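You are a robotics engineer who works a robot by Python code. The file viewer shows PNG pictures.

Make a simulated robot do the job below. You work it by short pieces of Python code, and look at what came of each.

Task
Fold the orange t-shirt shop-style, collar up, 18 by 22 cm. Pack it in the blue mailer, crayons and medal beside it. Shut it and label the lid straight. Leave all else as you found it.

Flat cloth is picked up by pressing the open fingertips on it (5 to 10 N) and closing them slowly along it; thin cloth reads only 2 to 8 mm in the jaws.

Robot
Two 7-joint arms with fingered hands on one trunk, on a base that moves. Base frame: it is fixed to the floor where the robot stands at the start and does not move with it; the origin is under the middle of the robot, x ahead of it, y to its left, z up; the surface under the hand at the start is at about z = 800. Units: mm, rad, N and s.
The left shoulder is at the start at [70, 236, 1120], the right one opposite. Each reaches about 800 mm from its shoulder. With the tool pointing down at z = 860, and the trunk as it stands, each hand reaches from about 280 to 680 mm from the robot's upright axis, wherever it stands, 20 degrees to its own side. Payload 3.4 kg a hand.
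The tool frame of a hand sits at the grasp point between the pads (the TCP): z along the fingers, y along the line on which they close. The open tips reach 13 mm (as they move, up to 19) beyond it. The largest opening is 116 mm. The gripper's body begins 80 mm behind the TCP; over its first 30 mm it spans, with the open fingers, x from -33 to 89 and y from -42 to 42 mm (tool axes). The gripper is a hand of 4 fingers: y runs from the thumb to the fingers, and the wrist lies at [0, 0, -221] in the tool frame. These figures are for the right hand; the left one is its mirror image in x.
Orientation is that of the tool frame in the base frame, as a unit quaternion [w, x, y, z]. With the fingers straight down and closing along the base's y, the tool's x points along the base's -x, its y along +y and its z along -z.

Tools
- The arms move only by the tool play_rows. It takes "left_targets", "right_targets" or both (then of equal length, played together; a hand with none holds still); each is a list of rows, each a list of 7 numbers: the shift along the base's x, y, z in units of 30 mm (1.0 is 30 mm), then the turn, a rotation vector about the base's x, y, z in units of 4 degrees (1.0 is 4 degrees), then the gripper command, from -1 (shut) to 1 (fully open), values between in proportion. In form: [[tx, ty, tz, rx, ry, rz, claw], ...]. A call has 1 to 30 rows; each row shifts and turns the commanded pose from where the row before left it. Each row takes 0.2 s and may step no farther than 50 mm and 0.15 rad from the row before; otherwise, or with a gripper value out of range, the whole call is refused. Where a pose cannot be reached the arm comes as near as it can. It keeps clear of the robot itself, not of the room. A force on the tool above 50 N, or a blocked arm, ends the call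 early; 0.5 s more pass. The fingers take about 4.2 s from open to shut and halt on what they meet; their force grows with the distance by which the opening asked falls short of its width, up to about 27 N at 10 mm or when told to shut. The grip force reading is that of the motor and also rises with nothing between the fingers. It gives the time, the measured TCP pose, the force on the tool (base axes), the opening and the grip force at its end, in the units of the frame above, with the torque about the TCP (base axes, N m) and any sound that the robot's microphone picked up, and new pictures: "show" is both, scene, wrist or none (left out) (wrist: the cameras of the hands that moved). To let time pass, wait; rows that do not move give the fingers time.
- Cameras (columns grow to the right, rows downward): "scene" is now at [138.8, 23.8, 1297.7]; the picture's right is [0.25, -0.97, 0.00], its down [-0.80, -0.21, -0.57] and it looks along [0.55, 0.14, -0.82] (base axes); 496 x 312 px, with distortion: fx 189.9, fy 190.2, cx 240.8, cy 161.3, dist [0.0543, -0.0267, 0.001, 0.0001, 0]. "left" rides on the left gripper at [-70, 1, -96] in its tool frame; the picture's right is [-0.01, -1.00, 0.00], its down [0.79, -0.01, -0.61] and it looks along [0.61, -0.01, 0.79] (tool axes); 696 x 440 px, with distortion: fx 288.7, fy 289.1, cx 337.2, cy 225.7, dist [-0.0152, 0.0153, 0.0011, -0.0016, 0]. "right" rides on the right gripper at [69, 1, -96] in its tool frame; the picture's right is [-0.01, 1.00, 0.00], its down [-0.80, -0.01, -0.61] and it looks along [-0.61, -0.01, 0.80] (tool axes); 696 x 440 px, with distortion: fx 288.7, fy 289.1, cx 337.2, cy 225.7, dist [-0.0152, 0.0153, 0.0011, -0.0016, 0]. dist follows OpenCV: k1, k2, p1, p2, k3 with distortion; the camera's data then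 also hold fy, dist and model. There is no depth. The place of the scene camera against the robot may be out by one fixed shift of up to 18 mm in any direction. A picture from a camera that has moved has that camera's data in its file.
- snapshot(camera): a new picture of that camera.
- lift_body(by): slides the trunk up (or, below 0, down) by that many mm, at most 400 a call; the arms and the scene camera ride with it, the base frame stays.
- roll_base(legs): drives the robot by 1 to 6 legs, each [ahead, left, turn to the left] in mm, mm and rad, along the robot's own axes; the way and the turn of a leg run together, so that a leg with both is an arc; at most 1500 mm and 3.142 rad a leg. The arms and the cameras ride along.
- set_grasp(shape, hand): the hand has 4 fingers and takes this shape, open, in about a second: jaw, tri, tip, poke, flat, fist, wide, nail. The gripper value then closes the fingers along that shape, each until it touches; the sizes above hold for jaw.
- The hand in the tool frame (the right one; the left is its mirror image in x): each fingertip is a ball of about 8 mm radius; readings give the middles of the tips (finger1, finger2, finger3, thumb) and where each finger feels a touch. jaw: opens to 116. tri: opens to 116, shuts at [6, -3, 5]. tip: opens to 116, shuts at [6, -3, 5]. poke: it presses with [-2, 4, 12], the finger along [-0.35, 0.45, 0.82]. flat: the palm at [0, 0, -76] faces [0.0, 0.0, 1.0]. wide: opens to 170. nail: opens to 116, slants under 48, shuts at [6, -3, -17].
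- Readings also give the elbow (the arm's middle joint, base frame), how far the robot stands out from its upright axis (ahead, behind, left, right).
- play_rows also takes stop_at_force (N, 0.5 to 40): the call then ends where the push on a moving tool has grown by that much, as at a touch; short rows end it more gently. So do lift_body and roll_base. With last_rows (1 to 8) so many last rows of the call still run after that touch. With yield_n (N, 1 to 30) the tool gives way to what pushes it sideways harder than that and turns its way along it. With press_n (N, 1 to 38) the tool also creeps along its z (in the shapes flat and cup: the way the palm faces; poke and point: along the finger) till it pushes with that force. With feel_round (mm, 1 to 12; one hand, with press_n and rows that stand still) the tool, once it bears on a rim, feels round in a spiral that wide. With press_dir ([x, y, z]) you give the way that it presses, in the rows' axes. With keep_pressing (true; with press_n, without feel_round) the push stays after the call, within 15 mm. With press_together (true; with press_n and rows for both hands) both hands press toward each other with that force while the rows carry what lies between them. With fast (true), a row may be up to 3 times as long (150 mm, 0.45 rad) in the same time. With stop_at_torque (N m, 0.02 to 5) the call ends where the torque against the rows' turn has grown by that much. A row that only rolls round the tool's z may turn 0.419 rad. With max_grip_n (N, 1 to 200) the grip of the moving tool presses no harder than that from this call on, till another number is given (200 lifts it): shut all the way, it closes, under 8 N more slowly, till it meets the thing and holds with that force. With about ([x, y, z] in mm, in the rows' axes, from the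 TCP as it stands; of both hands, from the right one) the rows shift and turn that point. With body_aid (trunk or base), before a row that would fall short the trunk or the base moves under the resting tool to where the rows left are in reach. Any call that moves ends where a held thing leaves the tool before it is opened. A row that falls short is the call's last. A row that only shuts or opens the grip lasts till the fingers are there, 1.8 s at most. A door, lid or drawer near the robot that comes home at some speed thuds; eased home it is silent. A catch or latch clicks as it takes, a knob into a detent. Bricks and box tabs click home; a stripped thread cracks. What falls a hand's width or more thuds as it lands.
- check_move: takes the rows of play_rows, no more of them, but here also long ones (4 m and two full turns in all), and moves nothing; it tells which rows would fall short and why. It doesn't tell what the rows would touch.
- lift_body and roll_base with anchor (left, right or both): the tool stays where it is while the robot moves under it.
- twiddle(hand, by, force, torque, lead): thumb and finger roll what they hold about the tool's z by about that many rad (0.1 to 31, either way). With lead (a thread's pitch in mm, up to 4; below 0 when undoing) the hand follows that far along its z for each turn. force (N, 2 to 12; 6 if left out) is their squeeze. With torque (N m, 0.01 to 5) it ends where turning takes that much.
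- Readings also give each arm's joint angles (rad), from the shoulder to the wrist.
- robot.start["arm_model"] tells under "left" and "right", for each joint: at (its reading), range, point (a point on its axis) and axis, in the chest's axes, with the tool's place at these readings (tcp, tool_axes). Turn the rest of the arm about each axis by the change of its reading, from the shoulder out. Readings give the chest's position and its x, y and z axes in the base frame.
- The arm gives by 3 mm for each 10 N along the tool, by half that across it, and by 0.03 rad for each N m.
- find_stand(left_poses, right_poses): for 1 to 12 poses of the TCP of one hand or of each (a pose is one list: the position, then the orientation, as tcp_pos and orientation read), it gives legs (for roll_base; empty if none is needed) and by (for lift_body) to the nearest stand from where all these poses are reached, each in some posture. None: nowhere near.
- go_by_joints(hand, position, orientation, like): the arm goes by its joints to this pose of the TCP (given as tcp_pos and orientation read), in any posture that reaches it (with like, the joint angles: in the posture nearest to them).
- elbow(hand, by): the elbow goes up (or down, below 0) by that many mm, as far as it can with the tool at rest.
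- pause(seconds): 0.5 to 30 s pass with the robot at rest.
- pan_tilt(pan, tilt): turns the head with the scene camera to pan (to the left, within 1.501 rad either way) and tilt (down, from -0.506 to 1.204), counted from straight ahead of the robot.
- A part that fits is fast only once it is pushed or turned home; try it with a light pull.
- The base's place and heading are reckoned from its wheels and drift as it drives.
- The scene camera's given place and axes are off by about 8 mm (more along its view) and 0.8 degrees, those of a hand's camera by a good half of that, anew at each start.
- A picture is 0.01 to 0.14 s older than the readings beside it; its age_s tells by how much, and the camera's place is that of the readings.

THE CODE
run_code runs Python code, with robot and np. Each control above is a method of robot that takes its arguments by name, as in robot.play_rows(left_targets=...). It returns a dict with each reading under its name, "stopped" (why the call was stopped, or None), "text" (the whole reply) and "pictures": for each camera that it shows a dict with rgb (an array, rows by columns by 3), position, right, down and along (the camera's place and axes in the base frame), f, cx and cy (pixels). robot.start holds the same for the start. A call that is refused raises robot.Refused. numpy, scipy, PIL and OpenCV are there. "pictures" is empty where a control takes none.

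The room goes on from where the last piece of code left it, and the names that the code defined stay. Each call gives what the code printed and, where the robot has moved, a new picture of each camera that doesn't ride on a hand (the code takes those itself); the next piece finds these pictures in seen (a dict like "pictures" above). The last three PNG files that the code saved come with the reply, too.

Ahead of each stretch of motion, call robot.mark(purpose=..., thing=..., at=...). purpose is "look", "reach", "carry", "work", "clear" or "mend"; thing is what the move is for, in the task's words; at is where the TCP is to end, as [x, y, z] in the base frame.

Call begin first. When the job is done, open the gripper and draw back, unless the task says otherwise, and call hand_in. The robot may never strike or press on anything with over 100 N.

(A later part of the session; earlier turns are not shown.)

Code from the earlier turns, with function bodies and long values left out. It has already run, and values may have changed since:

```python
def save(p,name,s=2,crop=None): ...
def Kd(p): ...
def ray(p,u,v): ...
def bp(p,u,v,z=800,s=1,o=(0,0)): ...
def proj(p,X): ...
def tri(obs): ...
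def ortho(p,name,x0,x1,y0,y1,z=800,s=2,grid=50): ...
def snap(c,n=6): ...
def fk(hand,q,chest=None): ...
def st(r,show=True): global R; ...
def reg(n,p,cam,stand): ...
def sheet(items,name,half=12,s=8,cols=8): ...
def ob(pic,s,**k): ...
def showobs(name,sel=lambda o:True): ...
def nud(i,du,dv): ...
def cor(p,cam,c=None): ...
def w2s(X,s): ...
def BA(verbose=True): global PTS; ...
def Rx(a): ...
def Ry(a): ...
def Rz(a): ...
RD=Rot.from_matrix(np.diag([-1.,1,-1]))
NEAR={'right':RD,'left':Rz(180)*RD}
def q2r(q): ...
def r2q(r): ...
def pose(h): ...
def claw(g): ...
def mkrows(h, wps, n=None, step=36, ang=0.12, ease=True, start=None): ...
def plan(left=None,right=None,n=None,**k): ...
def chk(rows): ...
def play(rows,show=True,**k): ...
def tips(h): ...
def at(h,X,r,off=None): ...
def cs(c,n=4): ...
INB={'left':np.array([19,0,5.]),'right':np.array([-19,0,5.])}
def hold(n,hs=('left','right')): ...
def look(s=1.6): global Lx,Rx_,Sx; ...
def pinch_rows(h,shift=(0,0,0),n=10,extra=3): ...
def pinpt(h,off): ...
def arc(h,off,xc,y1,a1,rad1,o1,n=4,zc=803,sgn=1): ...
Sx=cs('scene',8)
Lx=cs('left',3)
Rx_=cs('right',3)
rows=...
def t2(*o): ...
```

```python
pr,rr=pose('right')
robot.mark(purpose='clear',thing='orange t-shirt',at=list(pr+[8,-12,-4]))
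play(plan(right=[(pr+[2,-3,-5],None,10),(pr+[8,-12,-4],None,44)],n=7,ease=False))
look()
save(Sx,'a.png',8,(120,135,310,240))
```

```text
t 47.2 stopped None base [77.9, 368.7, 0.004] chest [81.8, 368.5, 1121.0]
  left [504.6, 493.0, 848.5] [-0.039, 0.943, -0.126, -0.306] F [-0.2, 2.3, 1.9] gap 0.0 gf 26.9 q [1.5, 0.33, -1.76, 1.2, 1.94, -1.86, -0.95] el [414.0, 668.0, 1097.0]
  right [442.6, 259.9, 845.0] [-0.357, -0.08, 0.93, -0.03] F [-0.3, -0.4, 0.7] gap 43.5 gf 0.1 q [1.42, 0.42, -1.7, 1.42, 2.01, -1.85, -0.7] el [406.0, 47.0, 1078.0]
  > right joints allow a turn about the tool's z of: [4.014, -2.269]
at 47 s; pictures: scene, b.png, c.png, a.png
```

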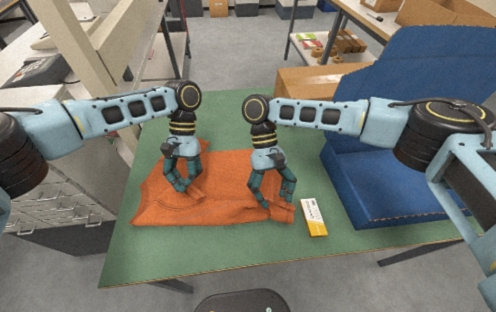

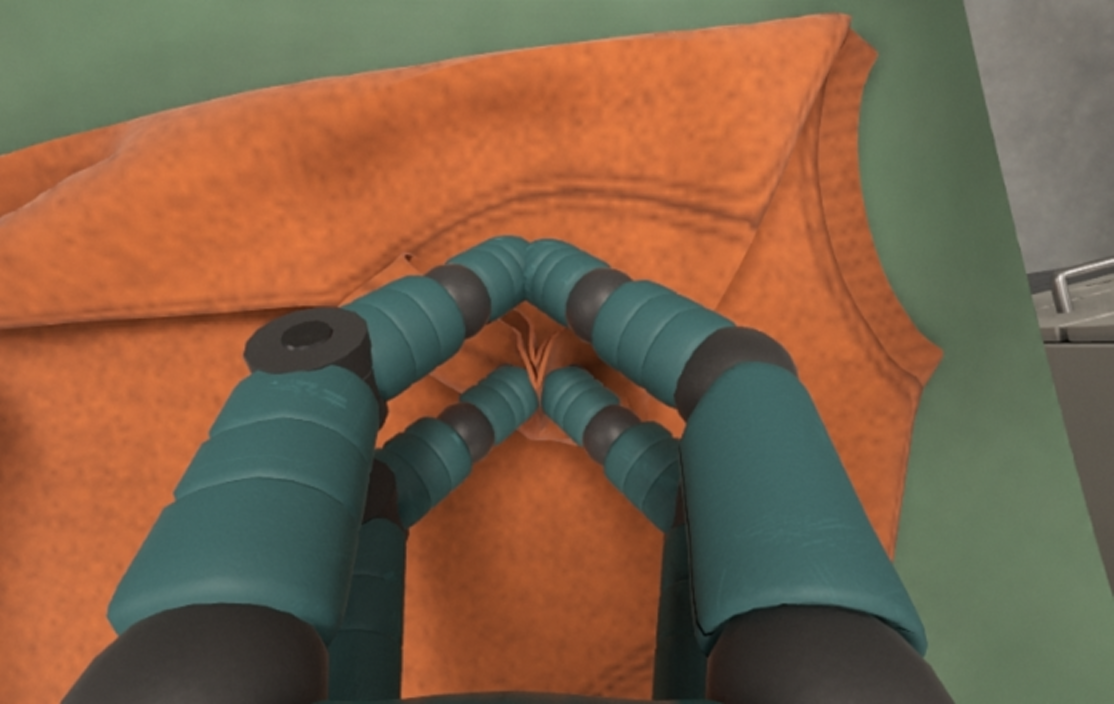

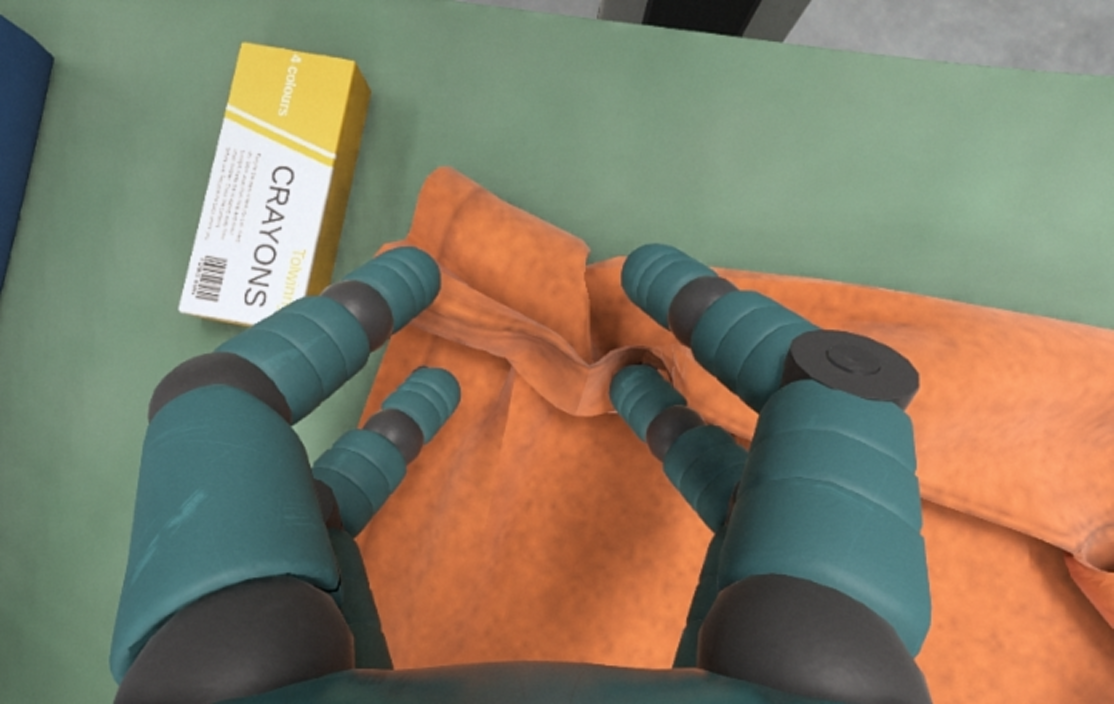

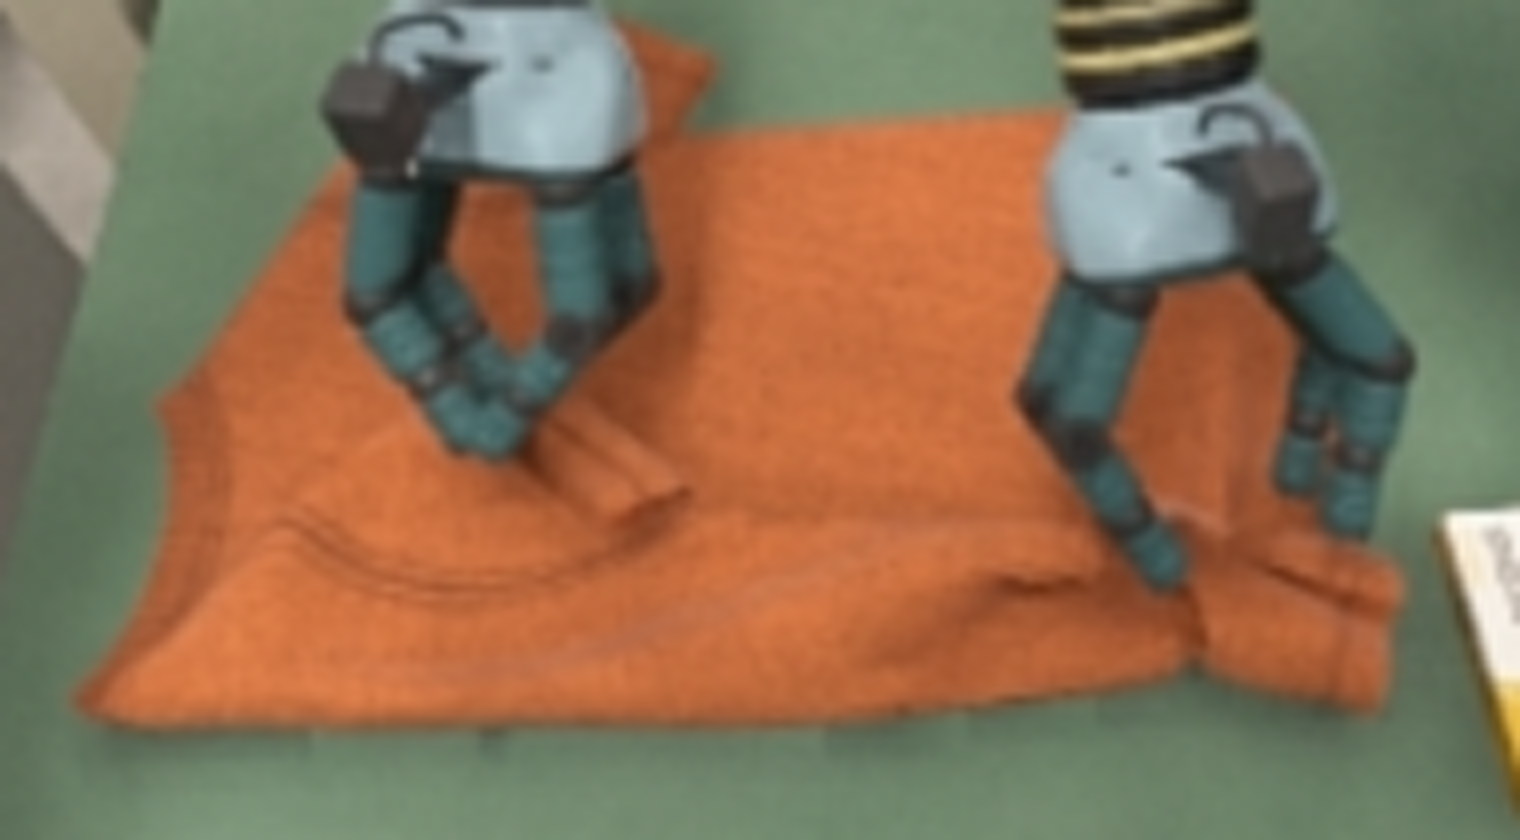

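```python
pr,rr=pose('right');pl,rl=pose('left')
robot.mark(purpose='work',thing='orange t-shirt',at=list(pl+[-22,24,-2]))
oR2=Ry(-10)*RD
rows=plan(left=[(pl+[-10,10,16],),(pl+[-20,21,12],),(pl+[-22,24,-2],)],
          right=[(pr+[22,-4,8],),(pr+[60,0,40],Ry(25)*RD),([560,275,900],Ry(8)*RD)],step=20)
chk(rows);play(rows)
look()
ortho(Sx,'a.png',280,800,150,700,s=1.8,z=808)
```

```text
check 9 rows: every row is in reach
left fingertips at the last pose, as now bent (base frame): [[463.0, 516.0, 853.0], [494.0, 508.0, 832.0], [497.0, 522.0, 832.0], [466.0, 524.0, 854.0]]
right fingertips at the last pose, as now bent (base frame): [[540.0, 305.0, 898.0], [578.0, 305.0, 892.0], [578.0, 246.0, 892.0], [540.0, 245.0, 898.0]]
t 49.6 stopped None base [77.9, 368.7, 0.004] chest [81.8, 368.7, 1119.7]
  left [482.8, 517.2, 846.5] [-0.039, 0.943, -0.126, -0.306] F [0.5, 2.8, 3.5] gap 0.0 gf 26.7 q [1.5, 0.46, -1.76, 1.38, 1.93, -1.84, -0.9] el [404.0, 702.0, 1096.0]
  right [559.7, 274.9, 900.1] [-0.073, -0.001, 0.997, -0.004] F [0.0, -1.1, -0.2] gap 43.5 gf 0.1 q [1.66, 0.47, -1.69, 1.5, 1.78, -1.58, -0.56] el [404.0, 34.0, 1140.0]
  > left joints allow a turn about the tool's z of: [2.094, -4.189]
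  > right joints allow a turn about the tool's z of: [3.665, -2.443]
at 50 s; pictures: scene, b.png, c.png, a.png
```

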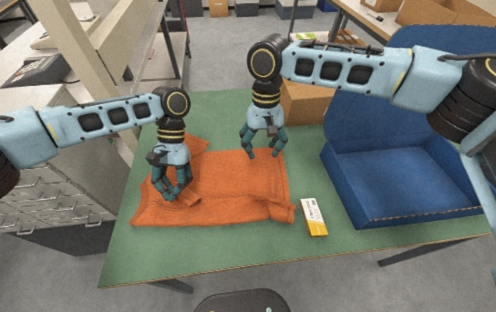

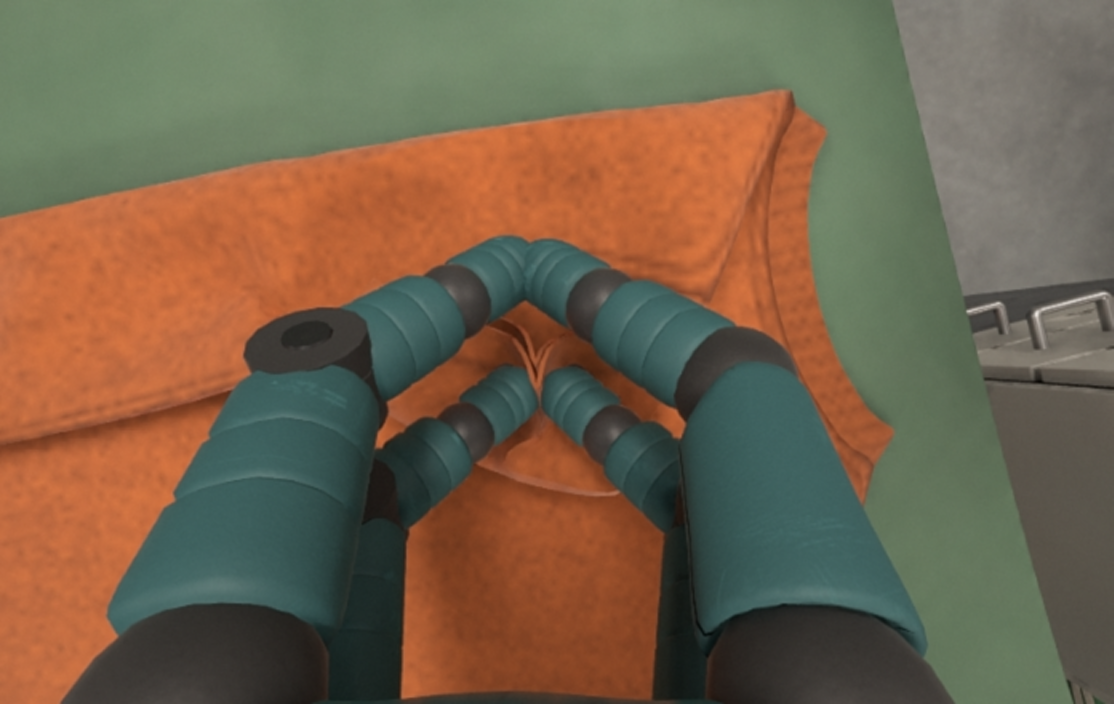

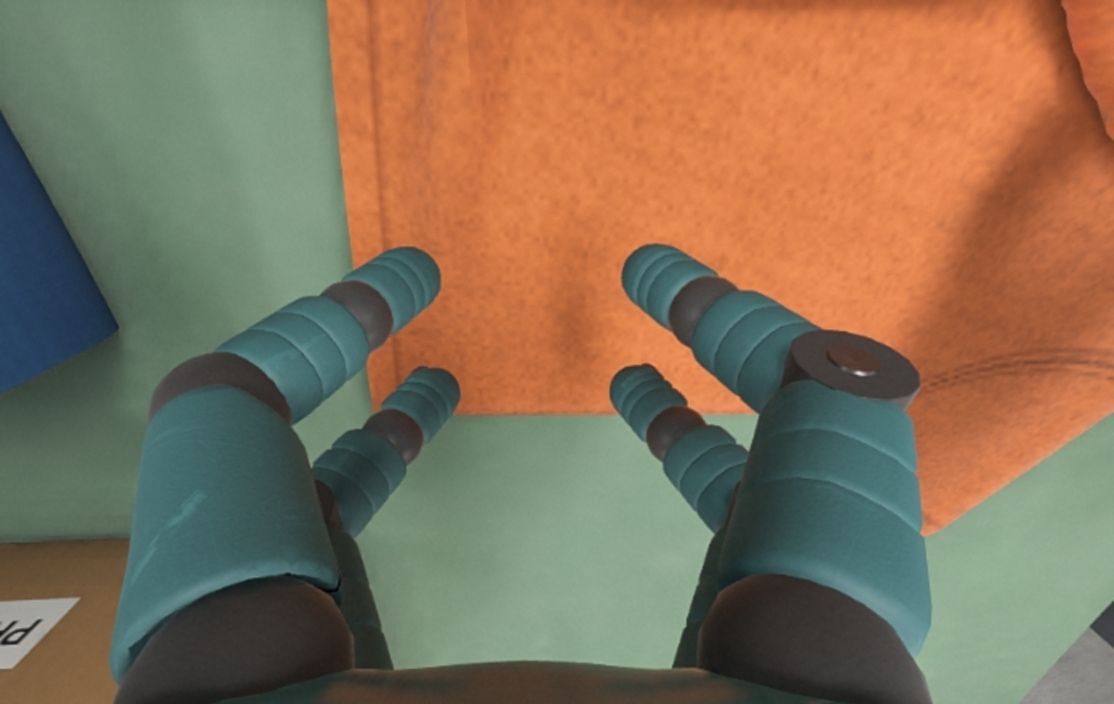

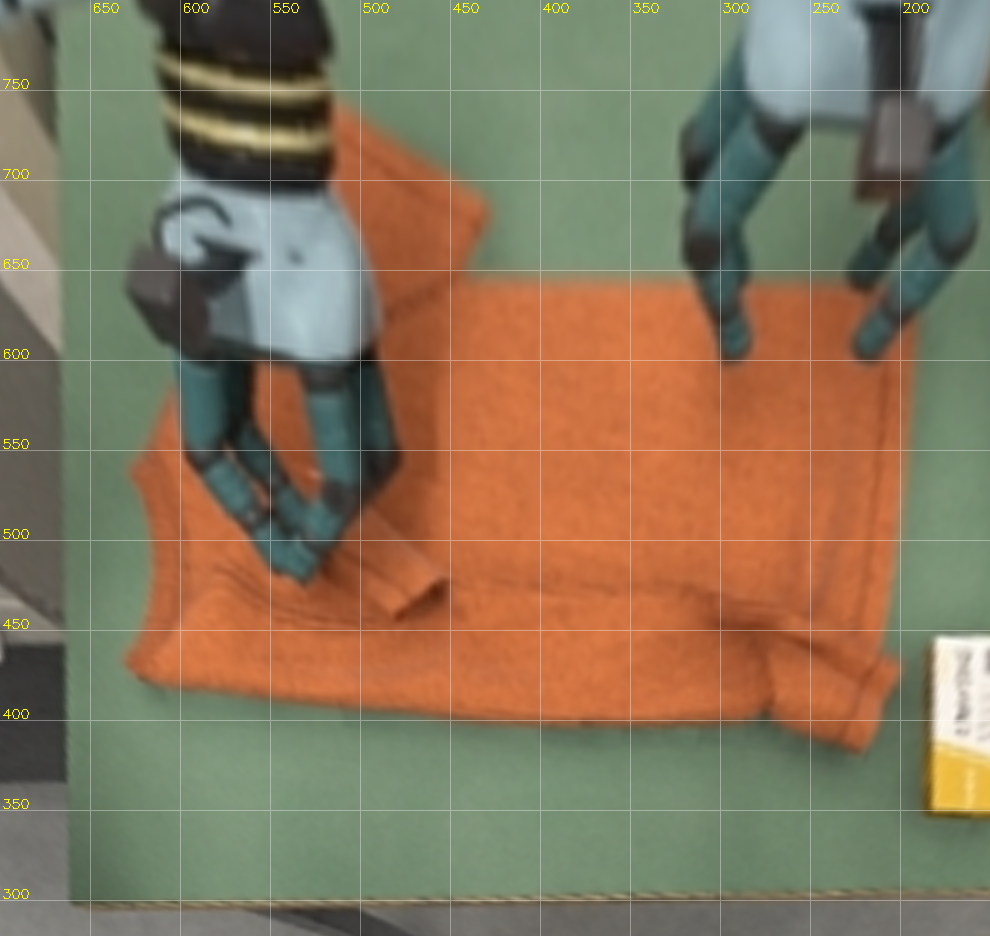

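```python
robot.mark(purpose='mend',thing='orange t-shirt',at=[420,225,870])
rows=plan(right=[([425,228,885],Ry(20)*RD,40)],step=30)
chk(rows);play(rows)
Rp=Rx_;look(2)
save(Sx,'a.png',8,(190,135,340,240))
```

```text
check 6 rows: every row is in reach
right fingertips at the last pose, as now bent (base frame): [[405.0, 258.0, 887.0], [441.0, 258.0, 874.0], [441.0, 198.0, 873.0], [405.0, 198.0, 886.0]]
t 51.3 stopped None base [77.9, 368.7, 0.004] chest [81.5, 368.3, 1120.6]
  left [482.9, 517.0, 846.5] [-0.039, 0.943, -0.125, -0.306] F [0.0, 2.9, 2.4] gap 0.0 gf 26.8 q [1.5, 0.46, -1.76, 1.38, 1.93, -1.84, -0.91] el [404.0, 702.0, 1097.0]
  right [425.2, 228.0, 885.0] [-0.169, -0.001, 0.986, 0.001] F [0.6, -1.2, 0.0] gap 40.7 gf 0.1 q [1.62, 0.8, -1.7, 2.0, 1.87, -1.59, -0.39] el [360.0, -43.0, 1127.0]
  > right joints allow a turn about the tool's z of: [3.491, -2.618]
at 51 s; pictures: scene, b.png, c.png, a.png
```

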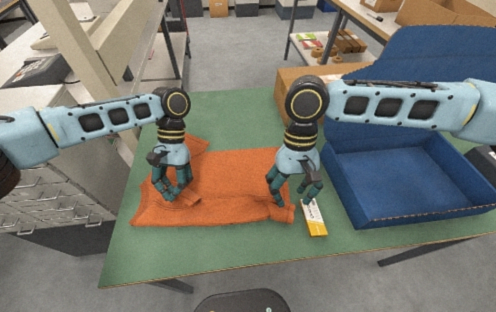

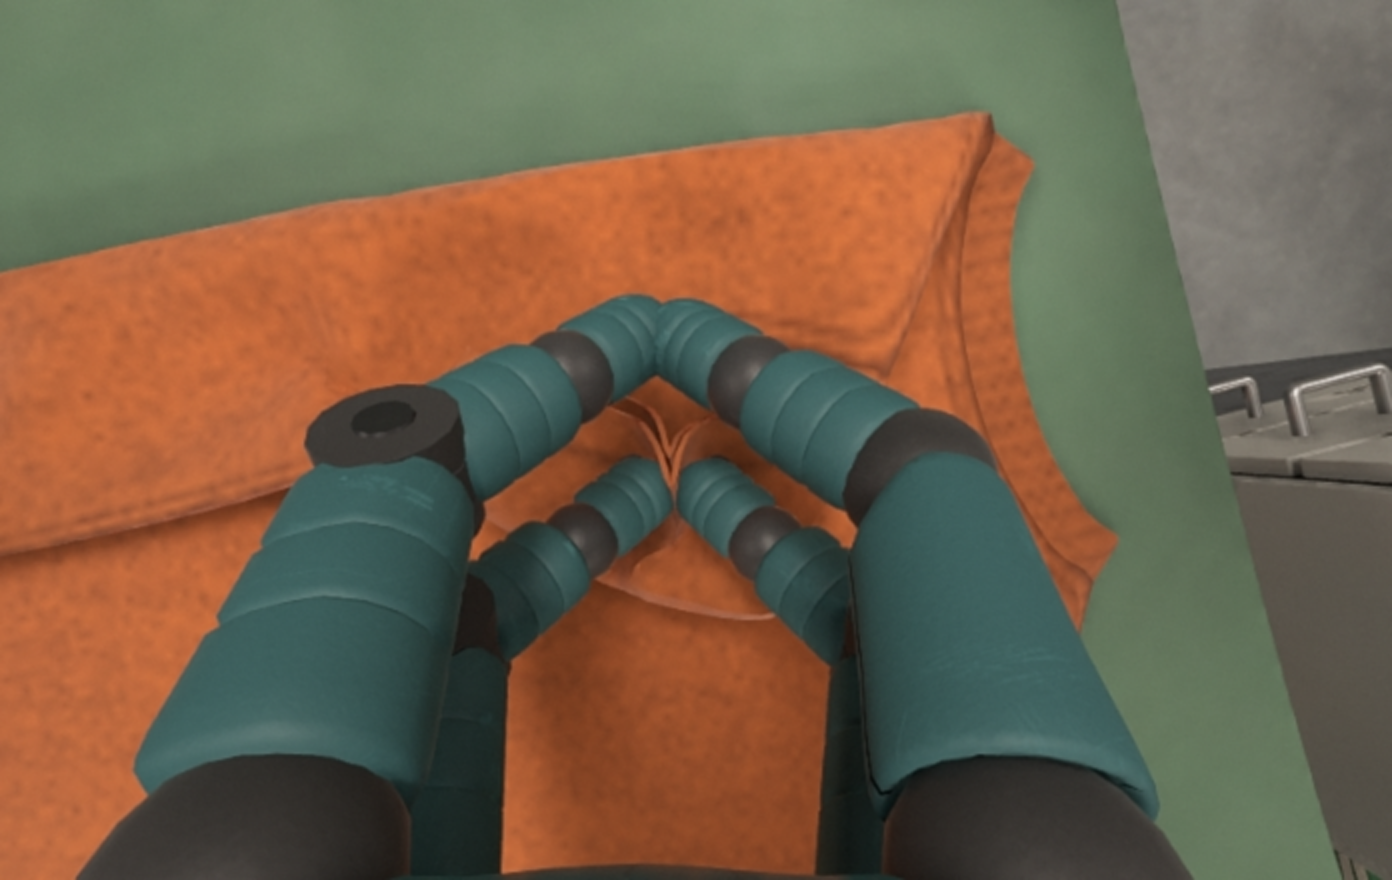

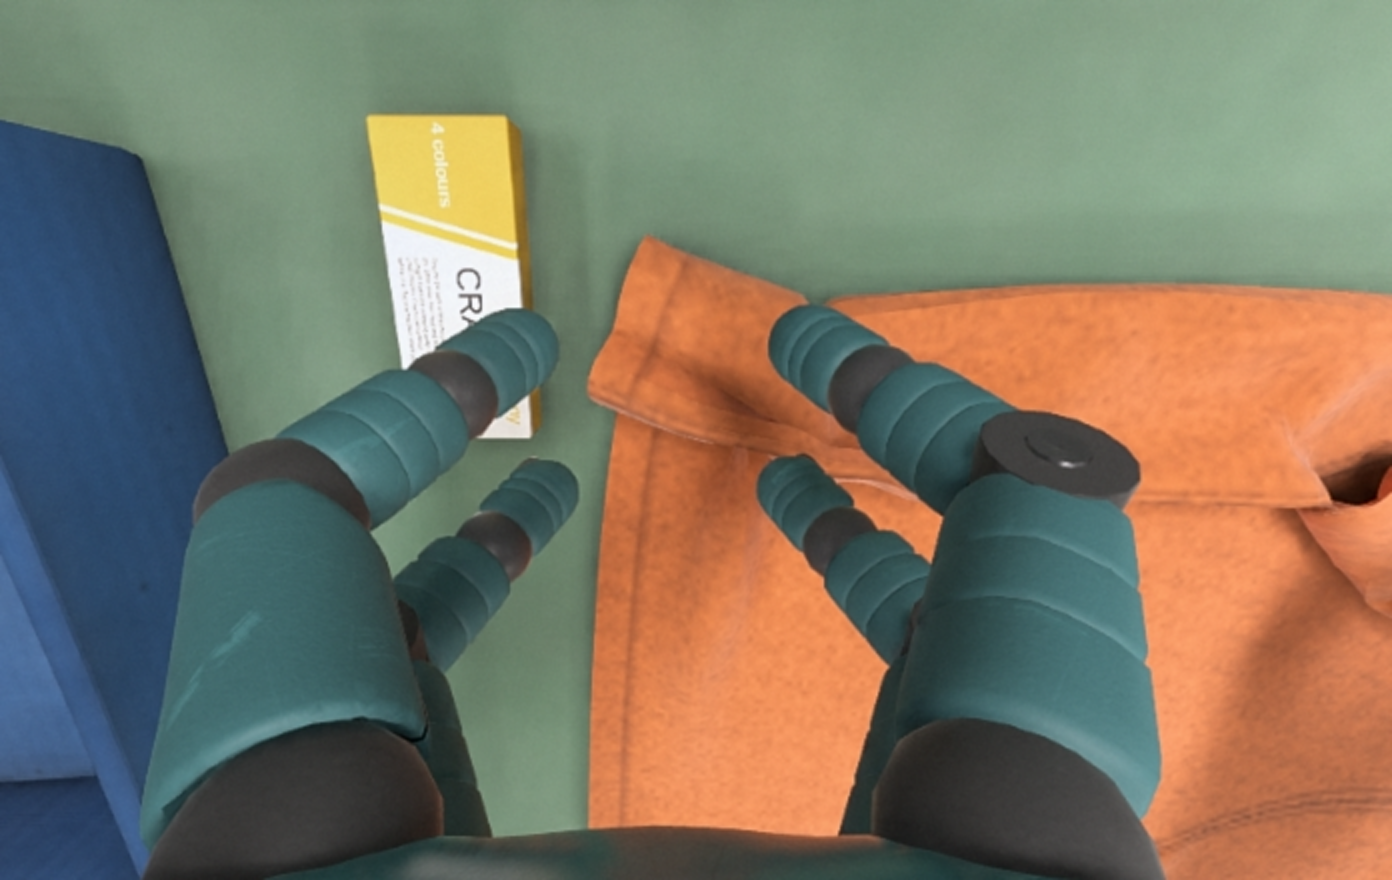

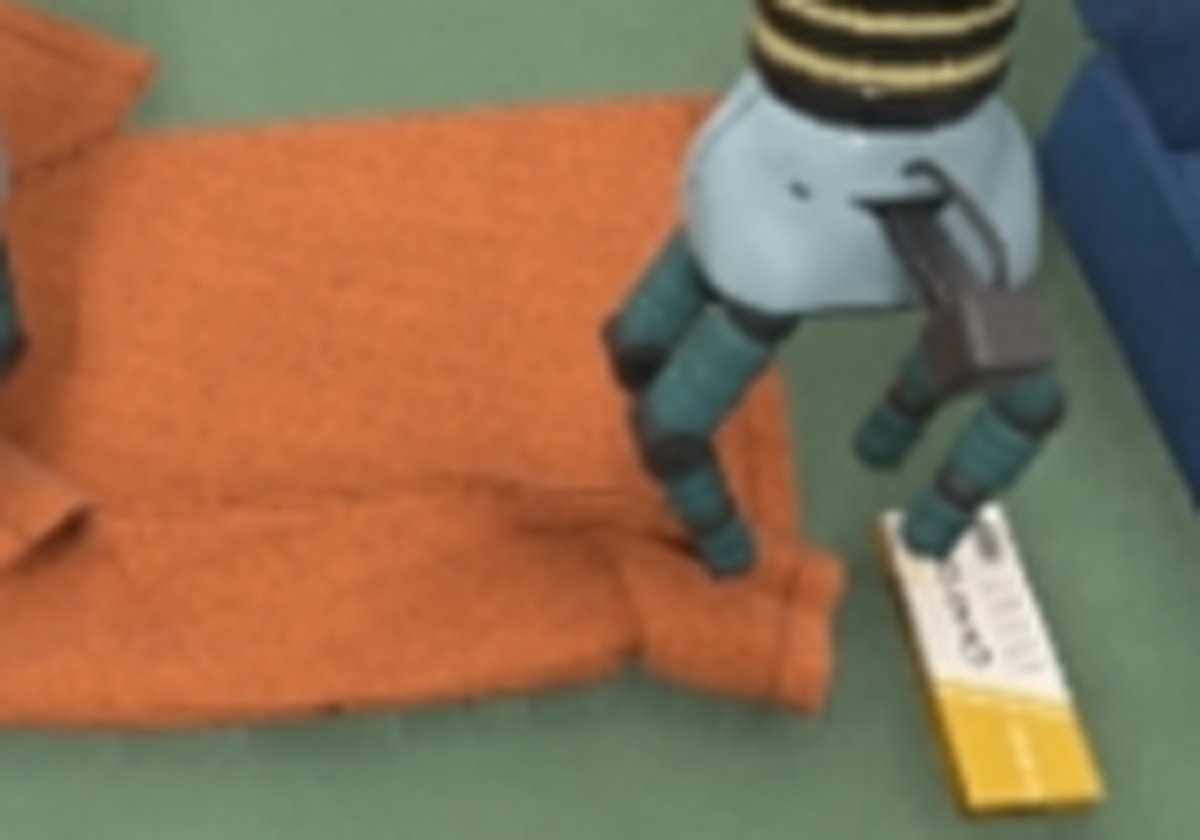

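```python
def sc(u,v,s,o): return ((u+.5)/s-.5+o[0],(v+.5)/s-.5+o[1])
o=(190,135)
print('fold corner',tri([(Sx,*sc(820,712,8,o)),(Rx_,648,237,2)]))
print('flap corner',tri([(Sx,*sc(843,565,8,o)),(Rx_,589,385,2)]))
print('kink',tri([(Sx,*sc(636,652,8,o)),(Rx_,820,303,2)]))
print('crayon',tri([(Sx,*sc(1102,797,8,o)),(Rx_,366,115,2)]),tri([(Sx,*sc(885,513,8,o)),(Rx_,531,437,2)]))
ortho(Rx_,'a.png',330,660,150,560,s=3,z=808)
save(Rx_,'b.png',5,(270,100,490,280))
```

```text
fold corner (array([381. , 222.9, 814. ]), [1.1, 1.1])
flap corner (array([425.3, 203.4, 819.2]), [0.6, 0.6])
kink (array([402.1, 276. , 820. ]), [0.6, 0.6])
crayon (array([347.4, 144.8, 814.1]), [0.3, 0.3]) (array([443.3, 182.7, 815.7]), [0.2, 0.2])
at 51 s; pictures: a.png, b.png
```

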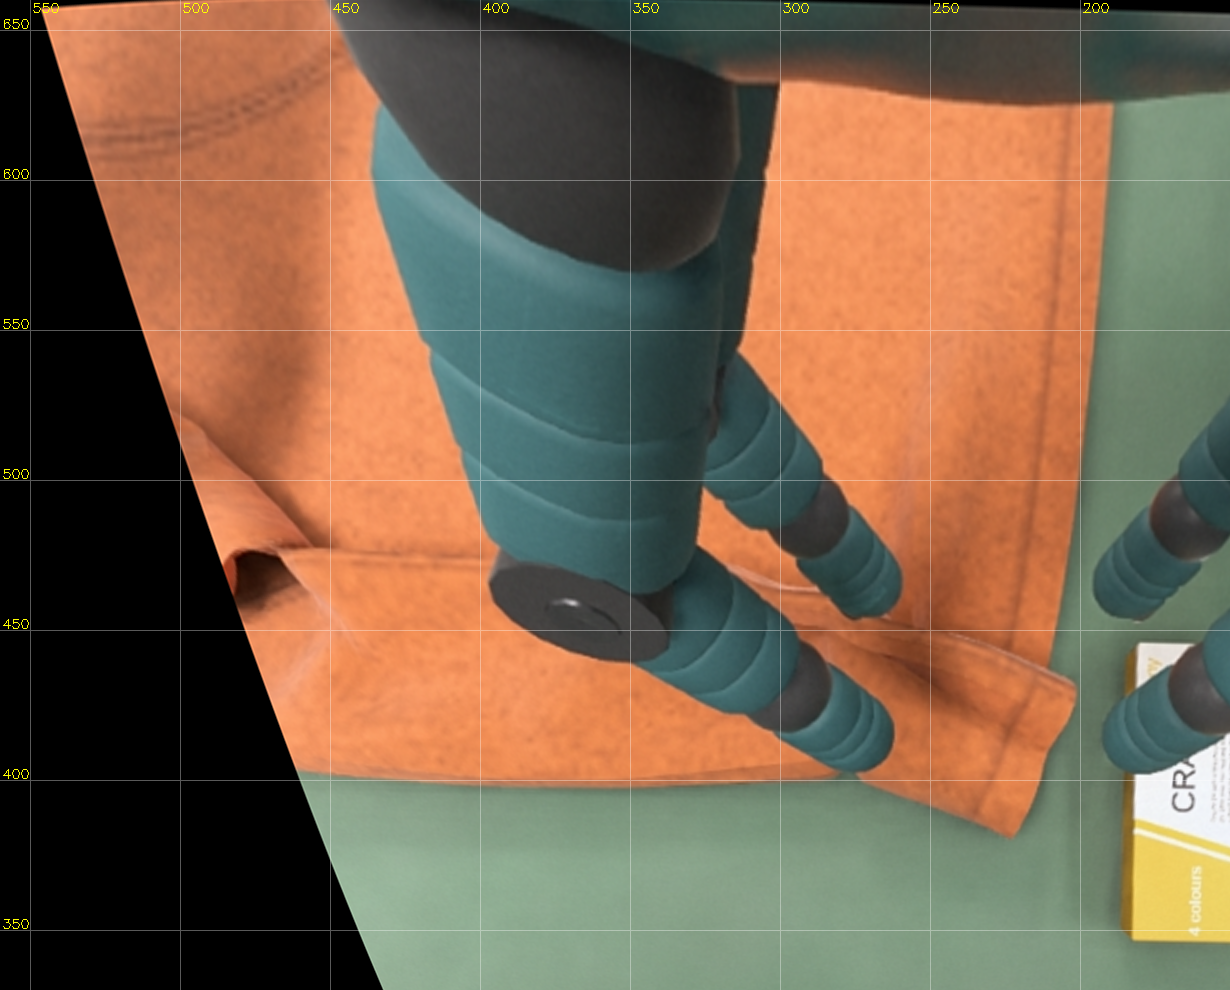

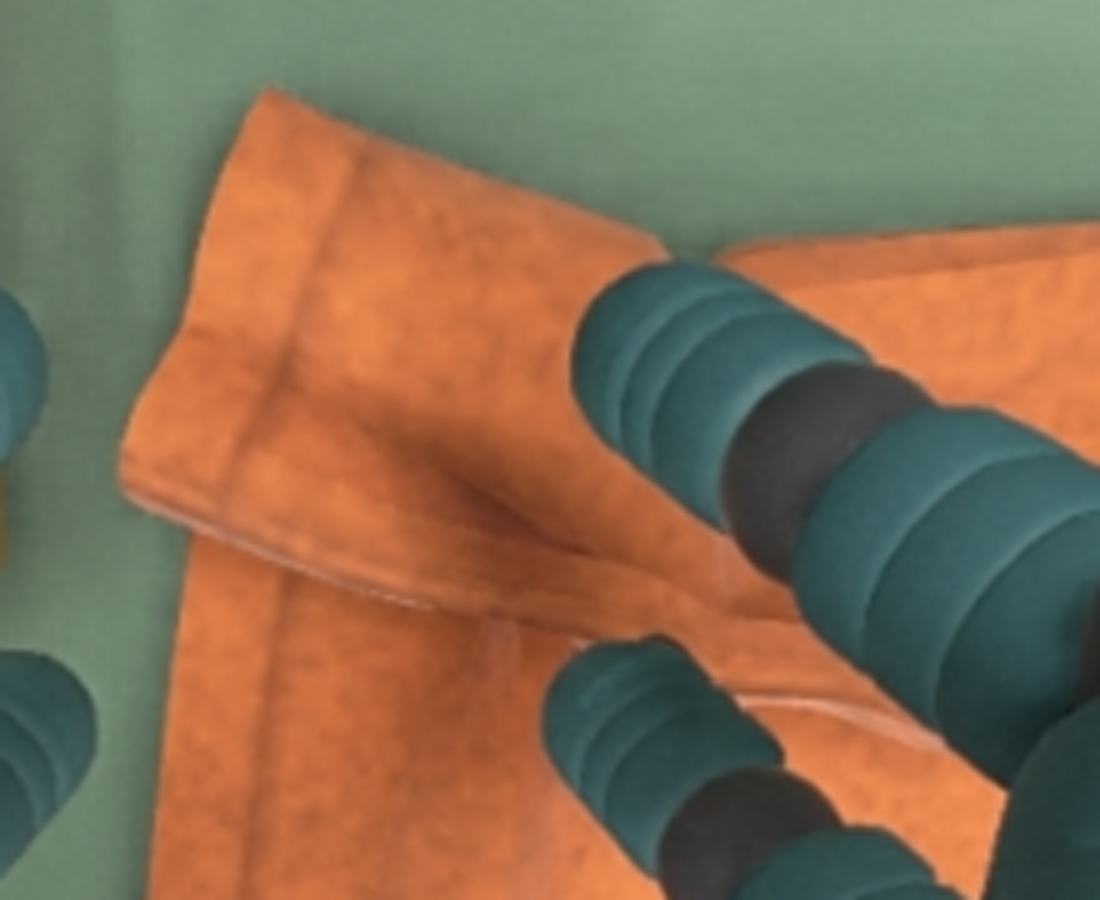

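```python
robot.mark(purpose='mend',thing='orange t-shirt',at=[405,212,822])
oR=Ry(20)*RD
play(plan(right=[(at('right',[406,233,850],oR,INB['right']),oR,12),(at('right',[406,233,820],oR,INB['right']),oR,2)],n=8),False)
play(hold(4,['right']),press_n=4,press_dir=[0,0,-1])
print(tips('right'))
rows={'right_targets':[[13/30/6,-21/30/6,0,0,0,0,claw(2)]]*6}
play(rows,press_n=4,press_dir=[0,0,-1])
print(tips('right'))
look(2)
ortho(Sx,'a.png',330,760,150,680,s=2.2,z=808)
```

```text
t 54.6 stopped None base [77.9, 368.7, 0.004] chest [81.3, 368.3, 1120.6]
  left [482.8, 517.0, 846.6] [-0.039, 0.943, -0.125, -0.306] F [0.3, 2.8, 2.4] gap 0.0 gf 26.9 q [1.5, 0.46, -1.76, 1.38, 1.93, -1.84, -0.91] el [404.0, 702.0, 1097.0]
  right [389.2, 232.6, 827.9] [-0.175, -0.001, 0.985, 0.002] F [-0.2, -0.1, 1.0] gap 0.0 gf 27.0 q [1.5, 0.82, -1.77, 2.09, 1.74, -1.48, -0.32] el [356.0, -47.0, 1100.0]
  > right joints allow a turn about the tool's z of: [3.316, -2.618]
[[369.9 240.6 829.6]
 [404.1 236.3 816.3]
 [406.2 226.6 817. ]
 [368.9 231.6 830.6]]
t 56.3 stopped None base [77.9, 368.7, 0.004] chest [80.9, 368.6, 1120.7]
  left [482.6, 517.2, 846.7] [-0.039, 0.943, -0.126, -0.306] F [0.1, 3.2, 2.6] gap 0.0 gf 26.9 q [1.5, 0.46, -1.76, 1.38, 1.93, -1.84, -0.91] el [404.0, 702.0, 1097.0]
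  right [402.9, 212.6, 824.9] [-0.175, -0.001, 0.985, 0.003] F [-0.2, 1.1, 3.5] gap 0.0 gf 26.8 q [1.5, 0.86, -1.77, 2.06, 1.73, -1.49, -0.4] el [347.0, -57.0, 1100.0]
  > right joints allow a turn about the tool's z of: [3.665, -2.618]
[[383.6 220.6 826.6]
 [417.8 216.3 813.3]
 [419.9 206.6 813.9]
 [382.6 211.6 827.6]]
at 56 s; pictures: scene, b.png, c.png, a.png
```

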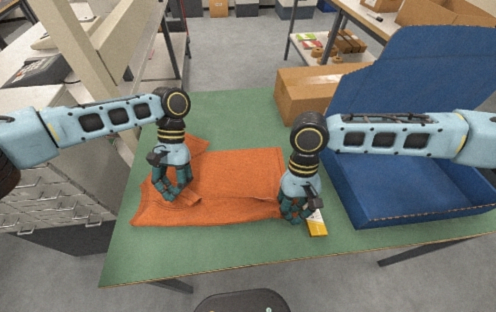

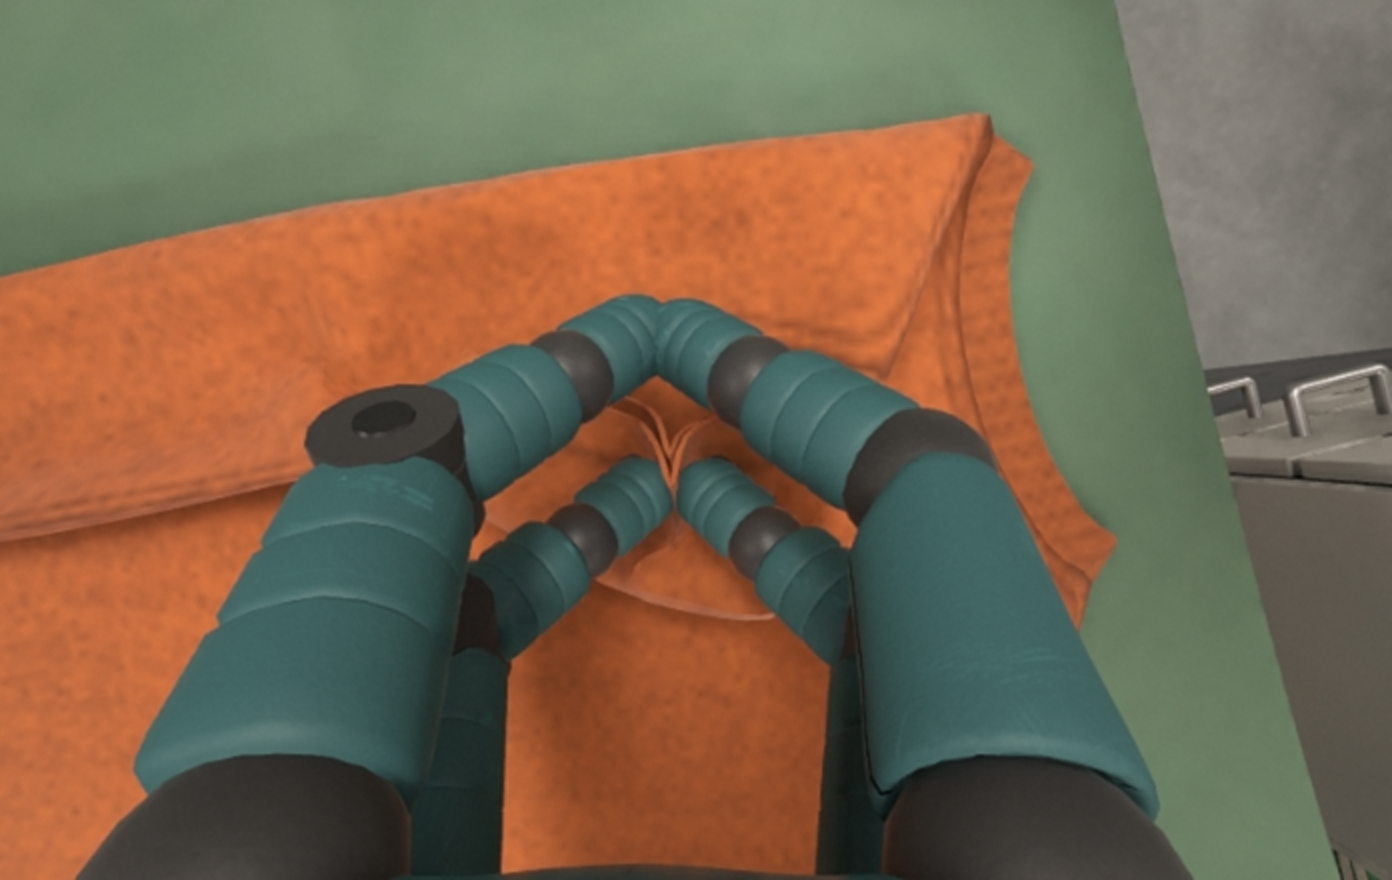

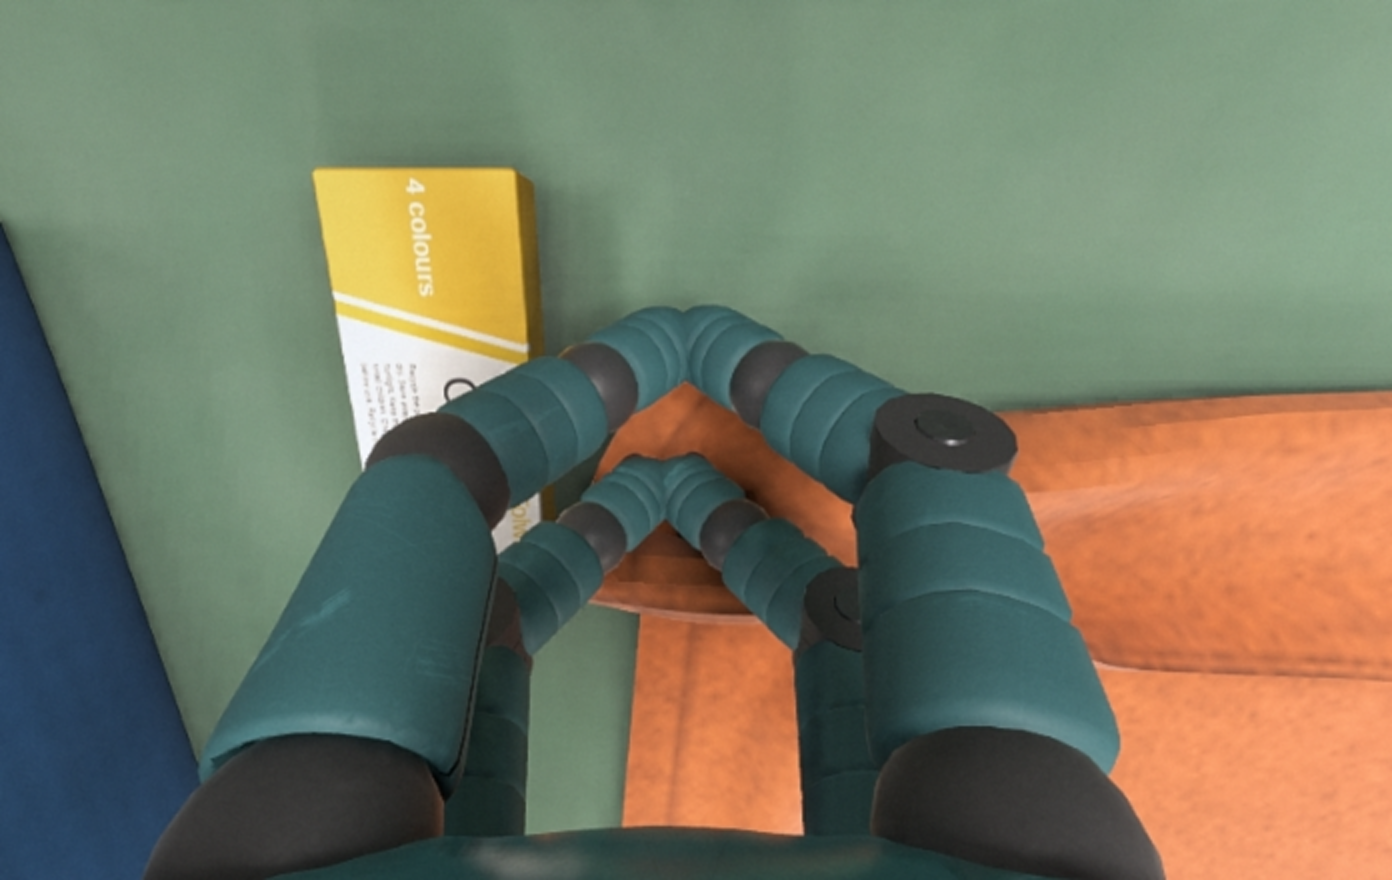

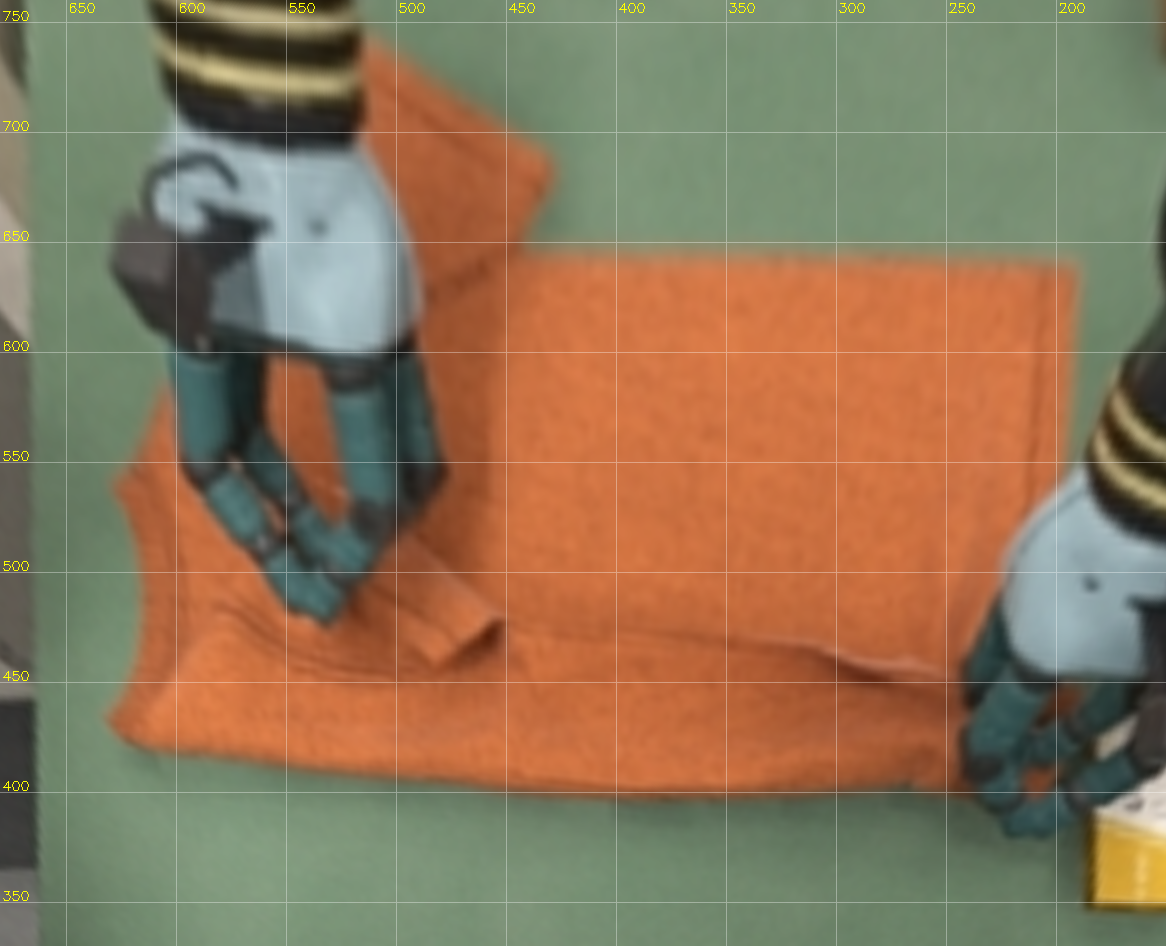

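```python
_,oL=pose('left')
W=lambda X:(at('left',X,oL,INB['left']),)
robot.mark(purpose='mend',thing='orange t-shirt',at=list(W([486,514,833])[0]))
rows=plan(left=[W([478,512,876]),W([432,510,912]),W([376,510,914])],step=20)
chk(rows);play(rows,False)
Sa=cs('scene',4);ortho(Sa,'b.png',330,760,150,680,s=2.2,z=808)
rows=plan(left=[W([428,513,900]),W([466,515,868]),W([483,515,836])],step=18)
play(rows)
Sx=cs('scene',6);Lx=cs('left',2);save(Lx,'c.png',2)
ortho(Sx,'a.png',330,760,150,680,s=2.2,z=808)
```

```text
check 10 rows: every row is in reach
left fingertips at the last pose, as now bent (base frame): [[344.0, 512.0, 935.0], [375.0, 504.0, 915.0], [379.0, 518.0, 915.0], [348.0, 520.0, 937.0]]
t 62.1 stopped None base [77.9, 368.7, 0.004] chest [80.9, 368.6, 1119.1]
  left [471.0, 518.4, 850.8] [-0.039, 0.943, -0.126, -0.306] F [-0.7, 2.0, 2.7] gap 0.0 gf 27.0 q [1.56, 0.49, -1.82, 1.45, 1.98, -1.8, -0.88] el [402.0, 709.0, 1108.0]
  right [403.1, 212.4, 824.8] [-0.174, -0.001, 0.985, 0.002] F [-0.2, 1.3, 3.9] gap 0.0 gf 27.7 q [1.5, 0.86, -1.77, 2.06, 1.74, -1.49, -0.4] el [347.0, -57.0, 1099.0]
  > left joints allow a turn about the tool's z of: [2.094, -4.189]
at 62 s; pictures: scene, b.png, c.png, a.png
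```

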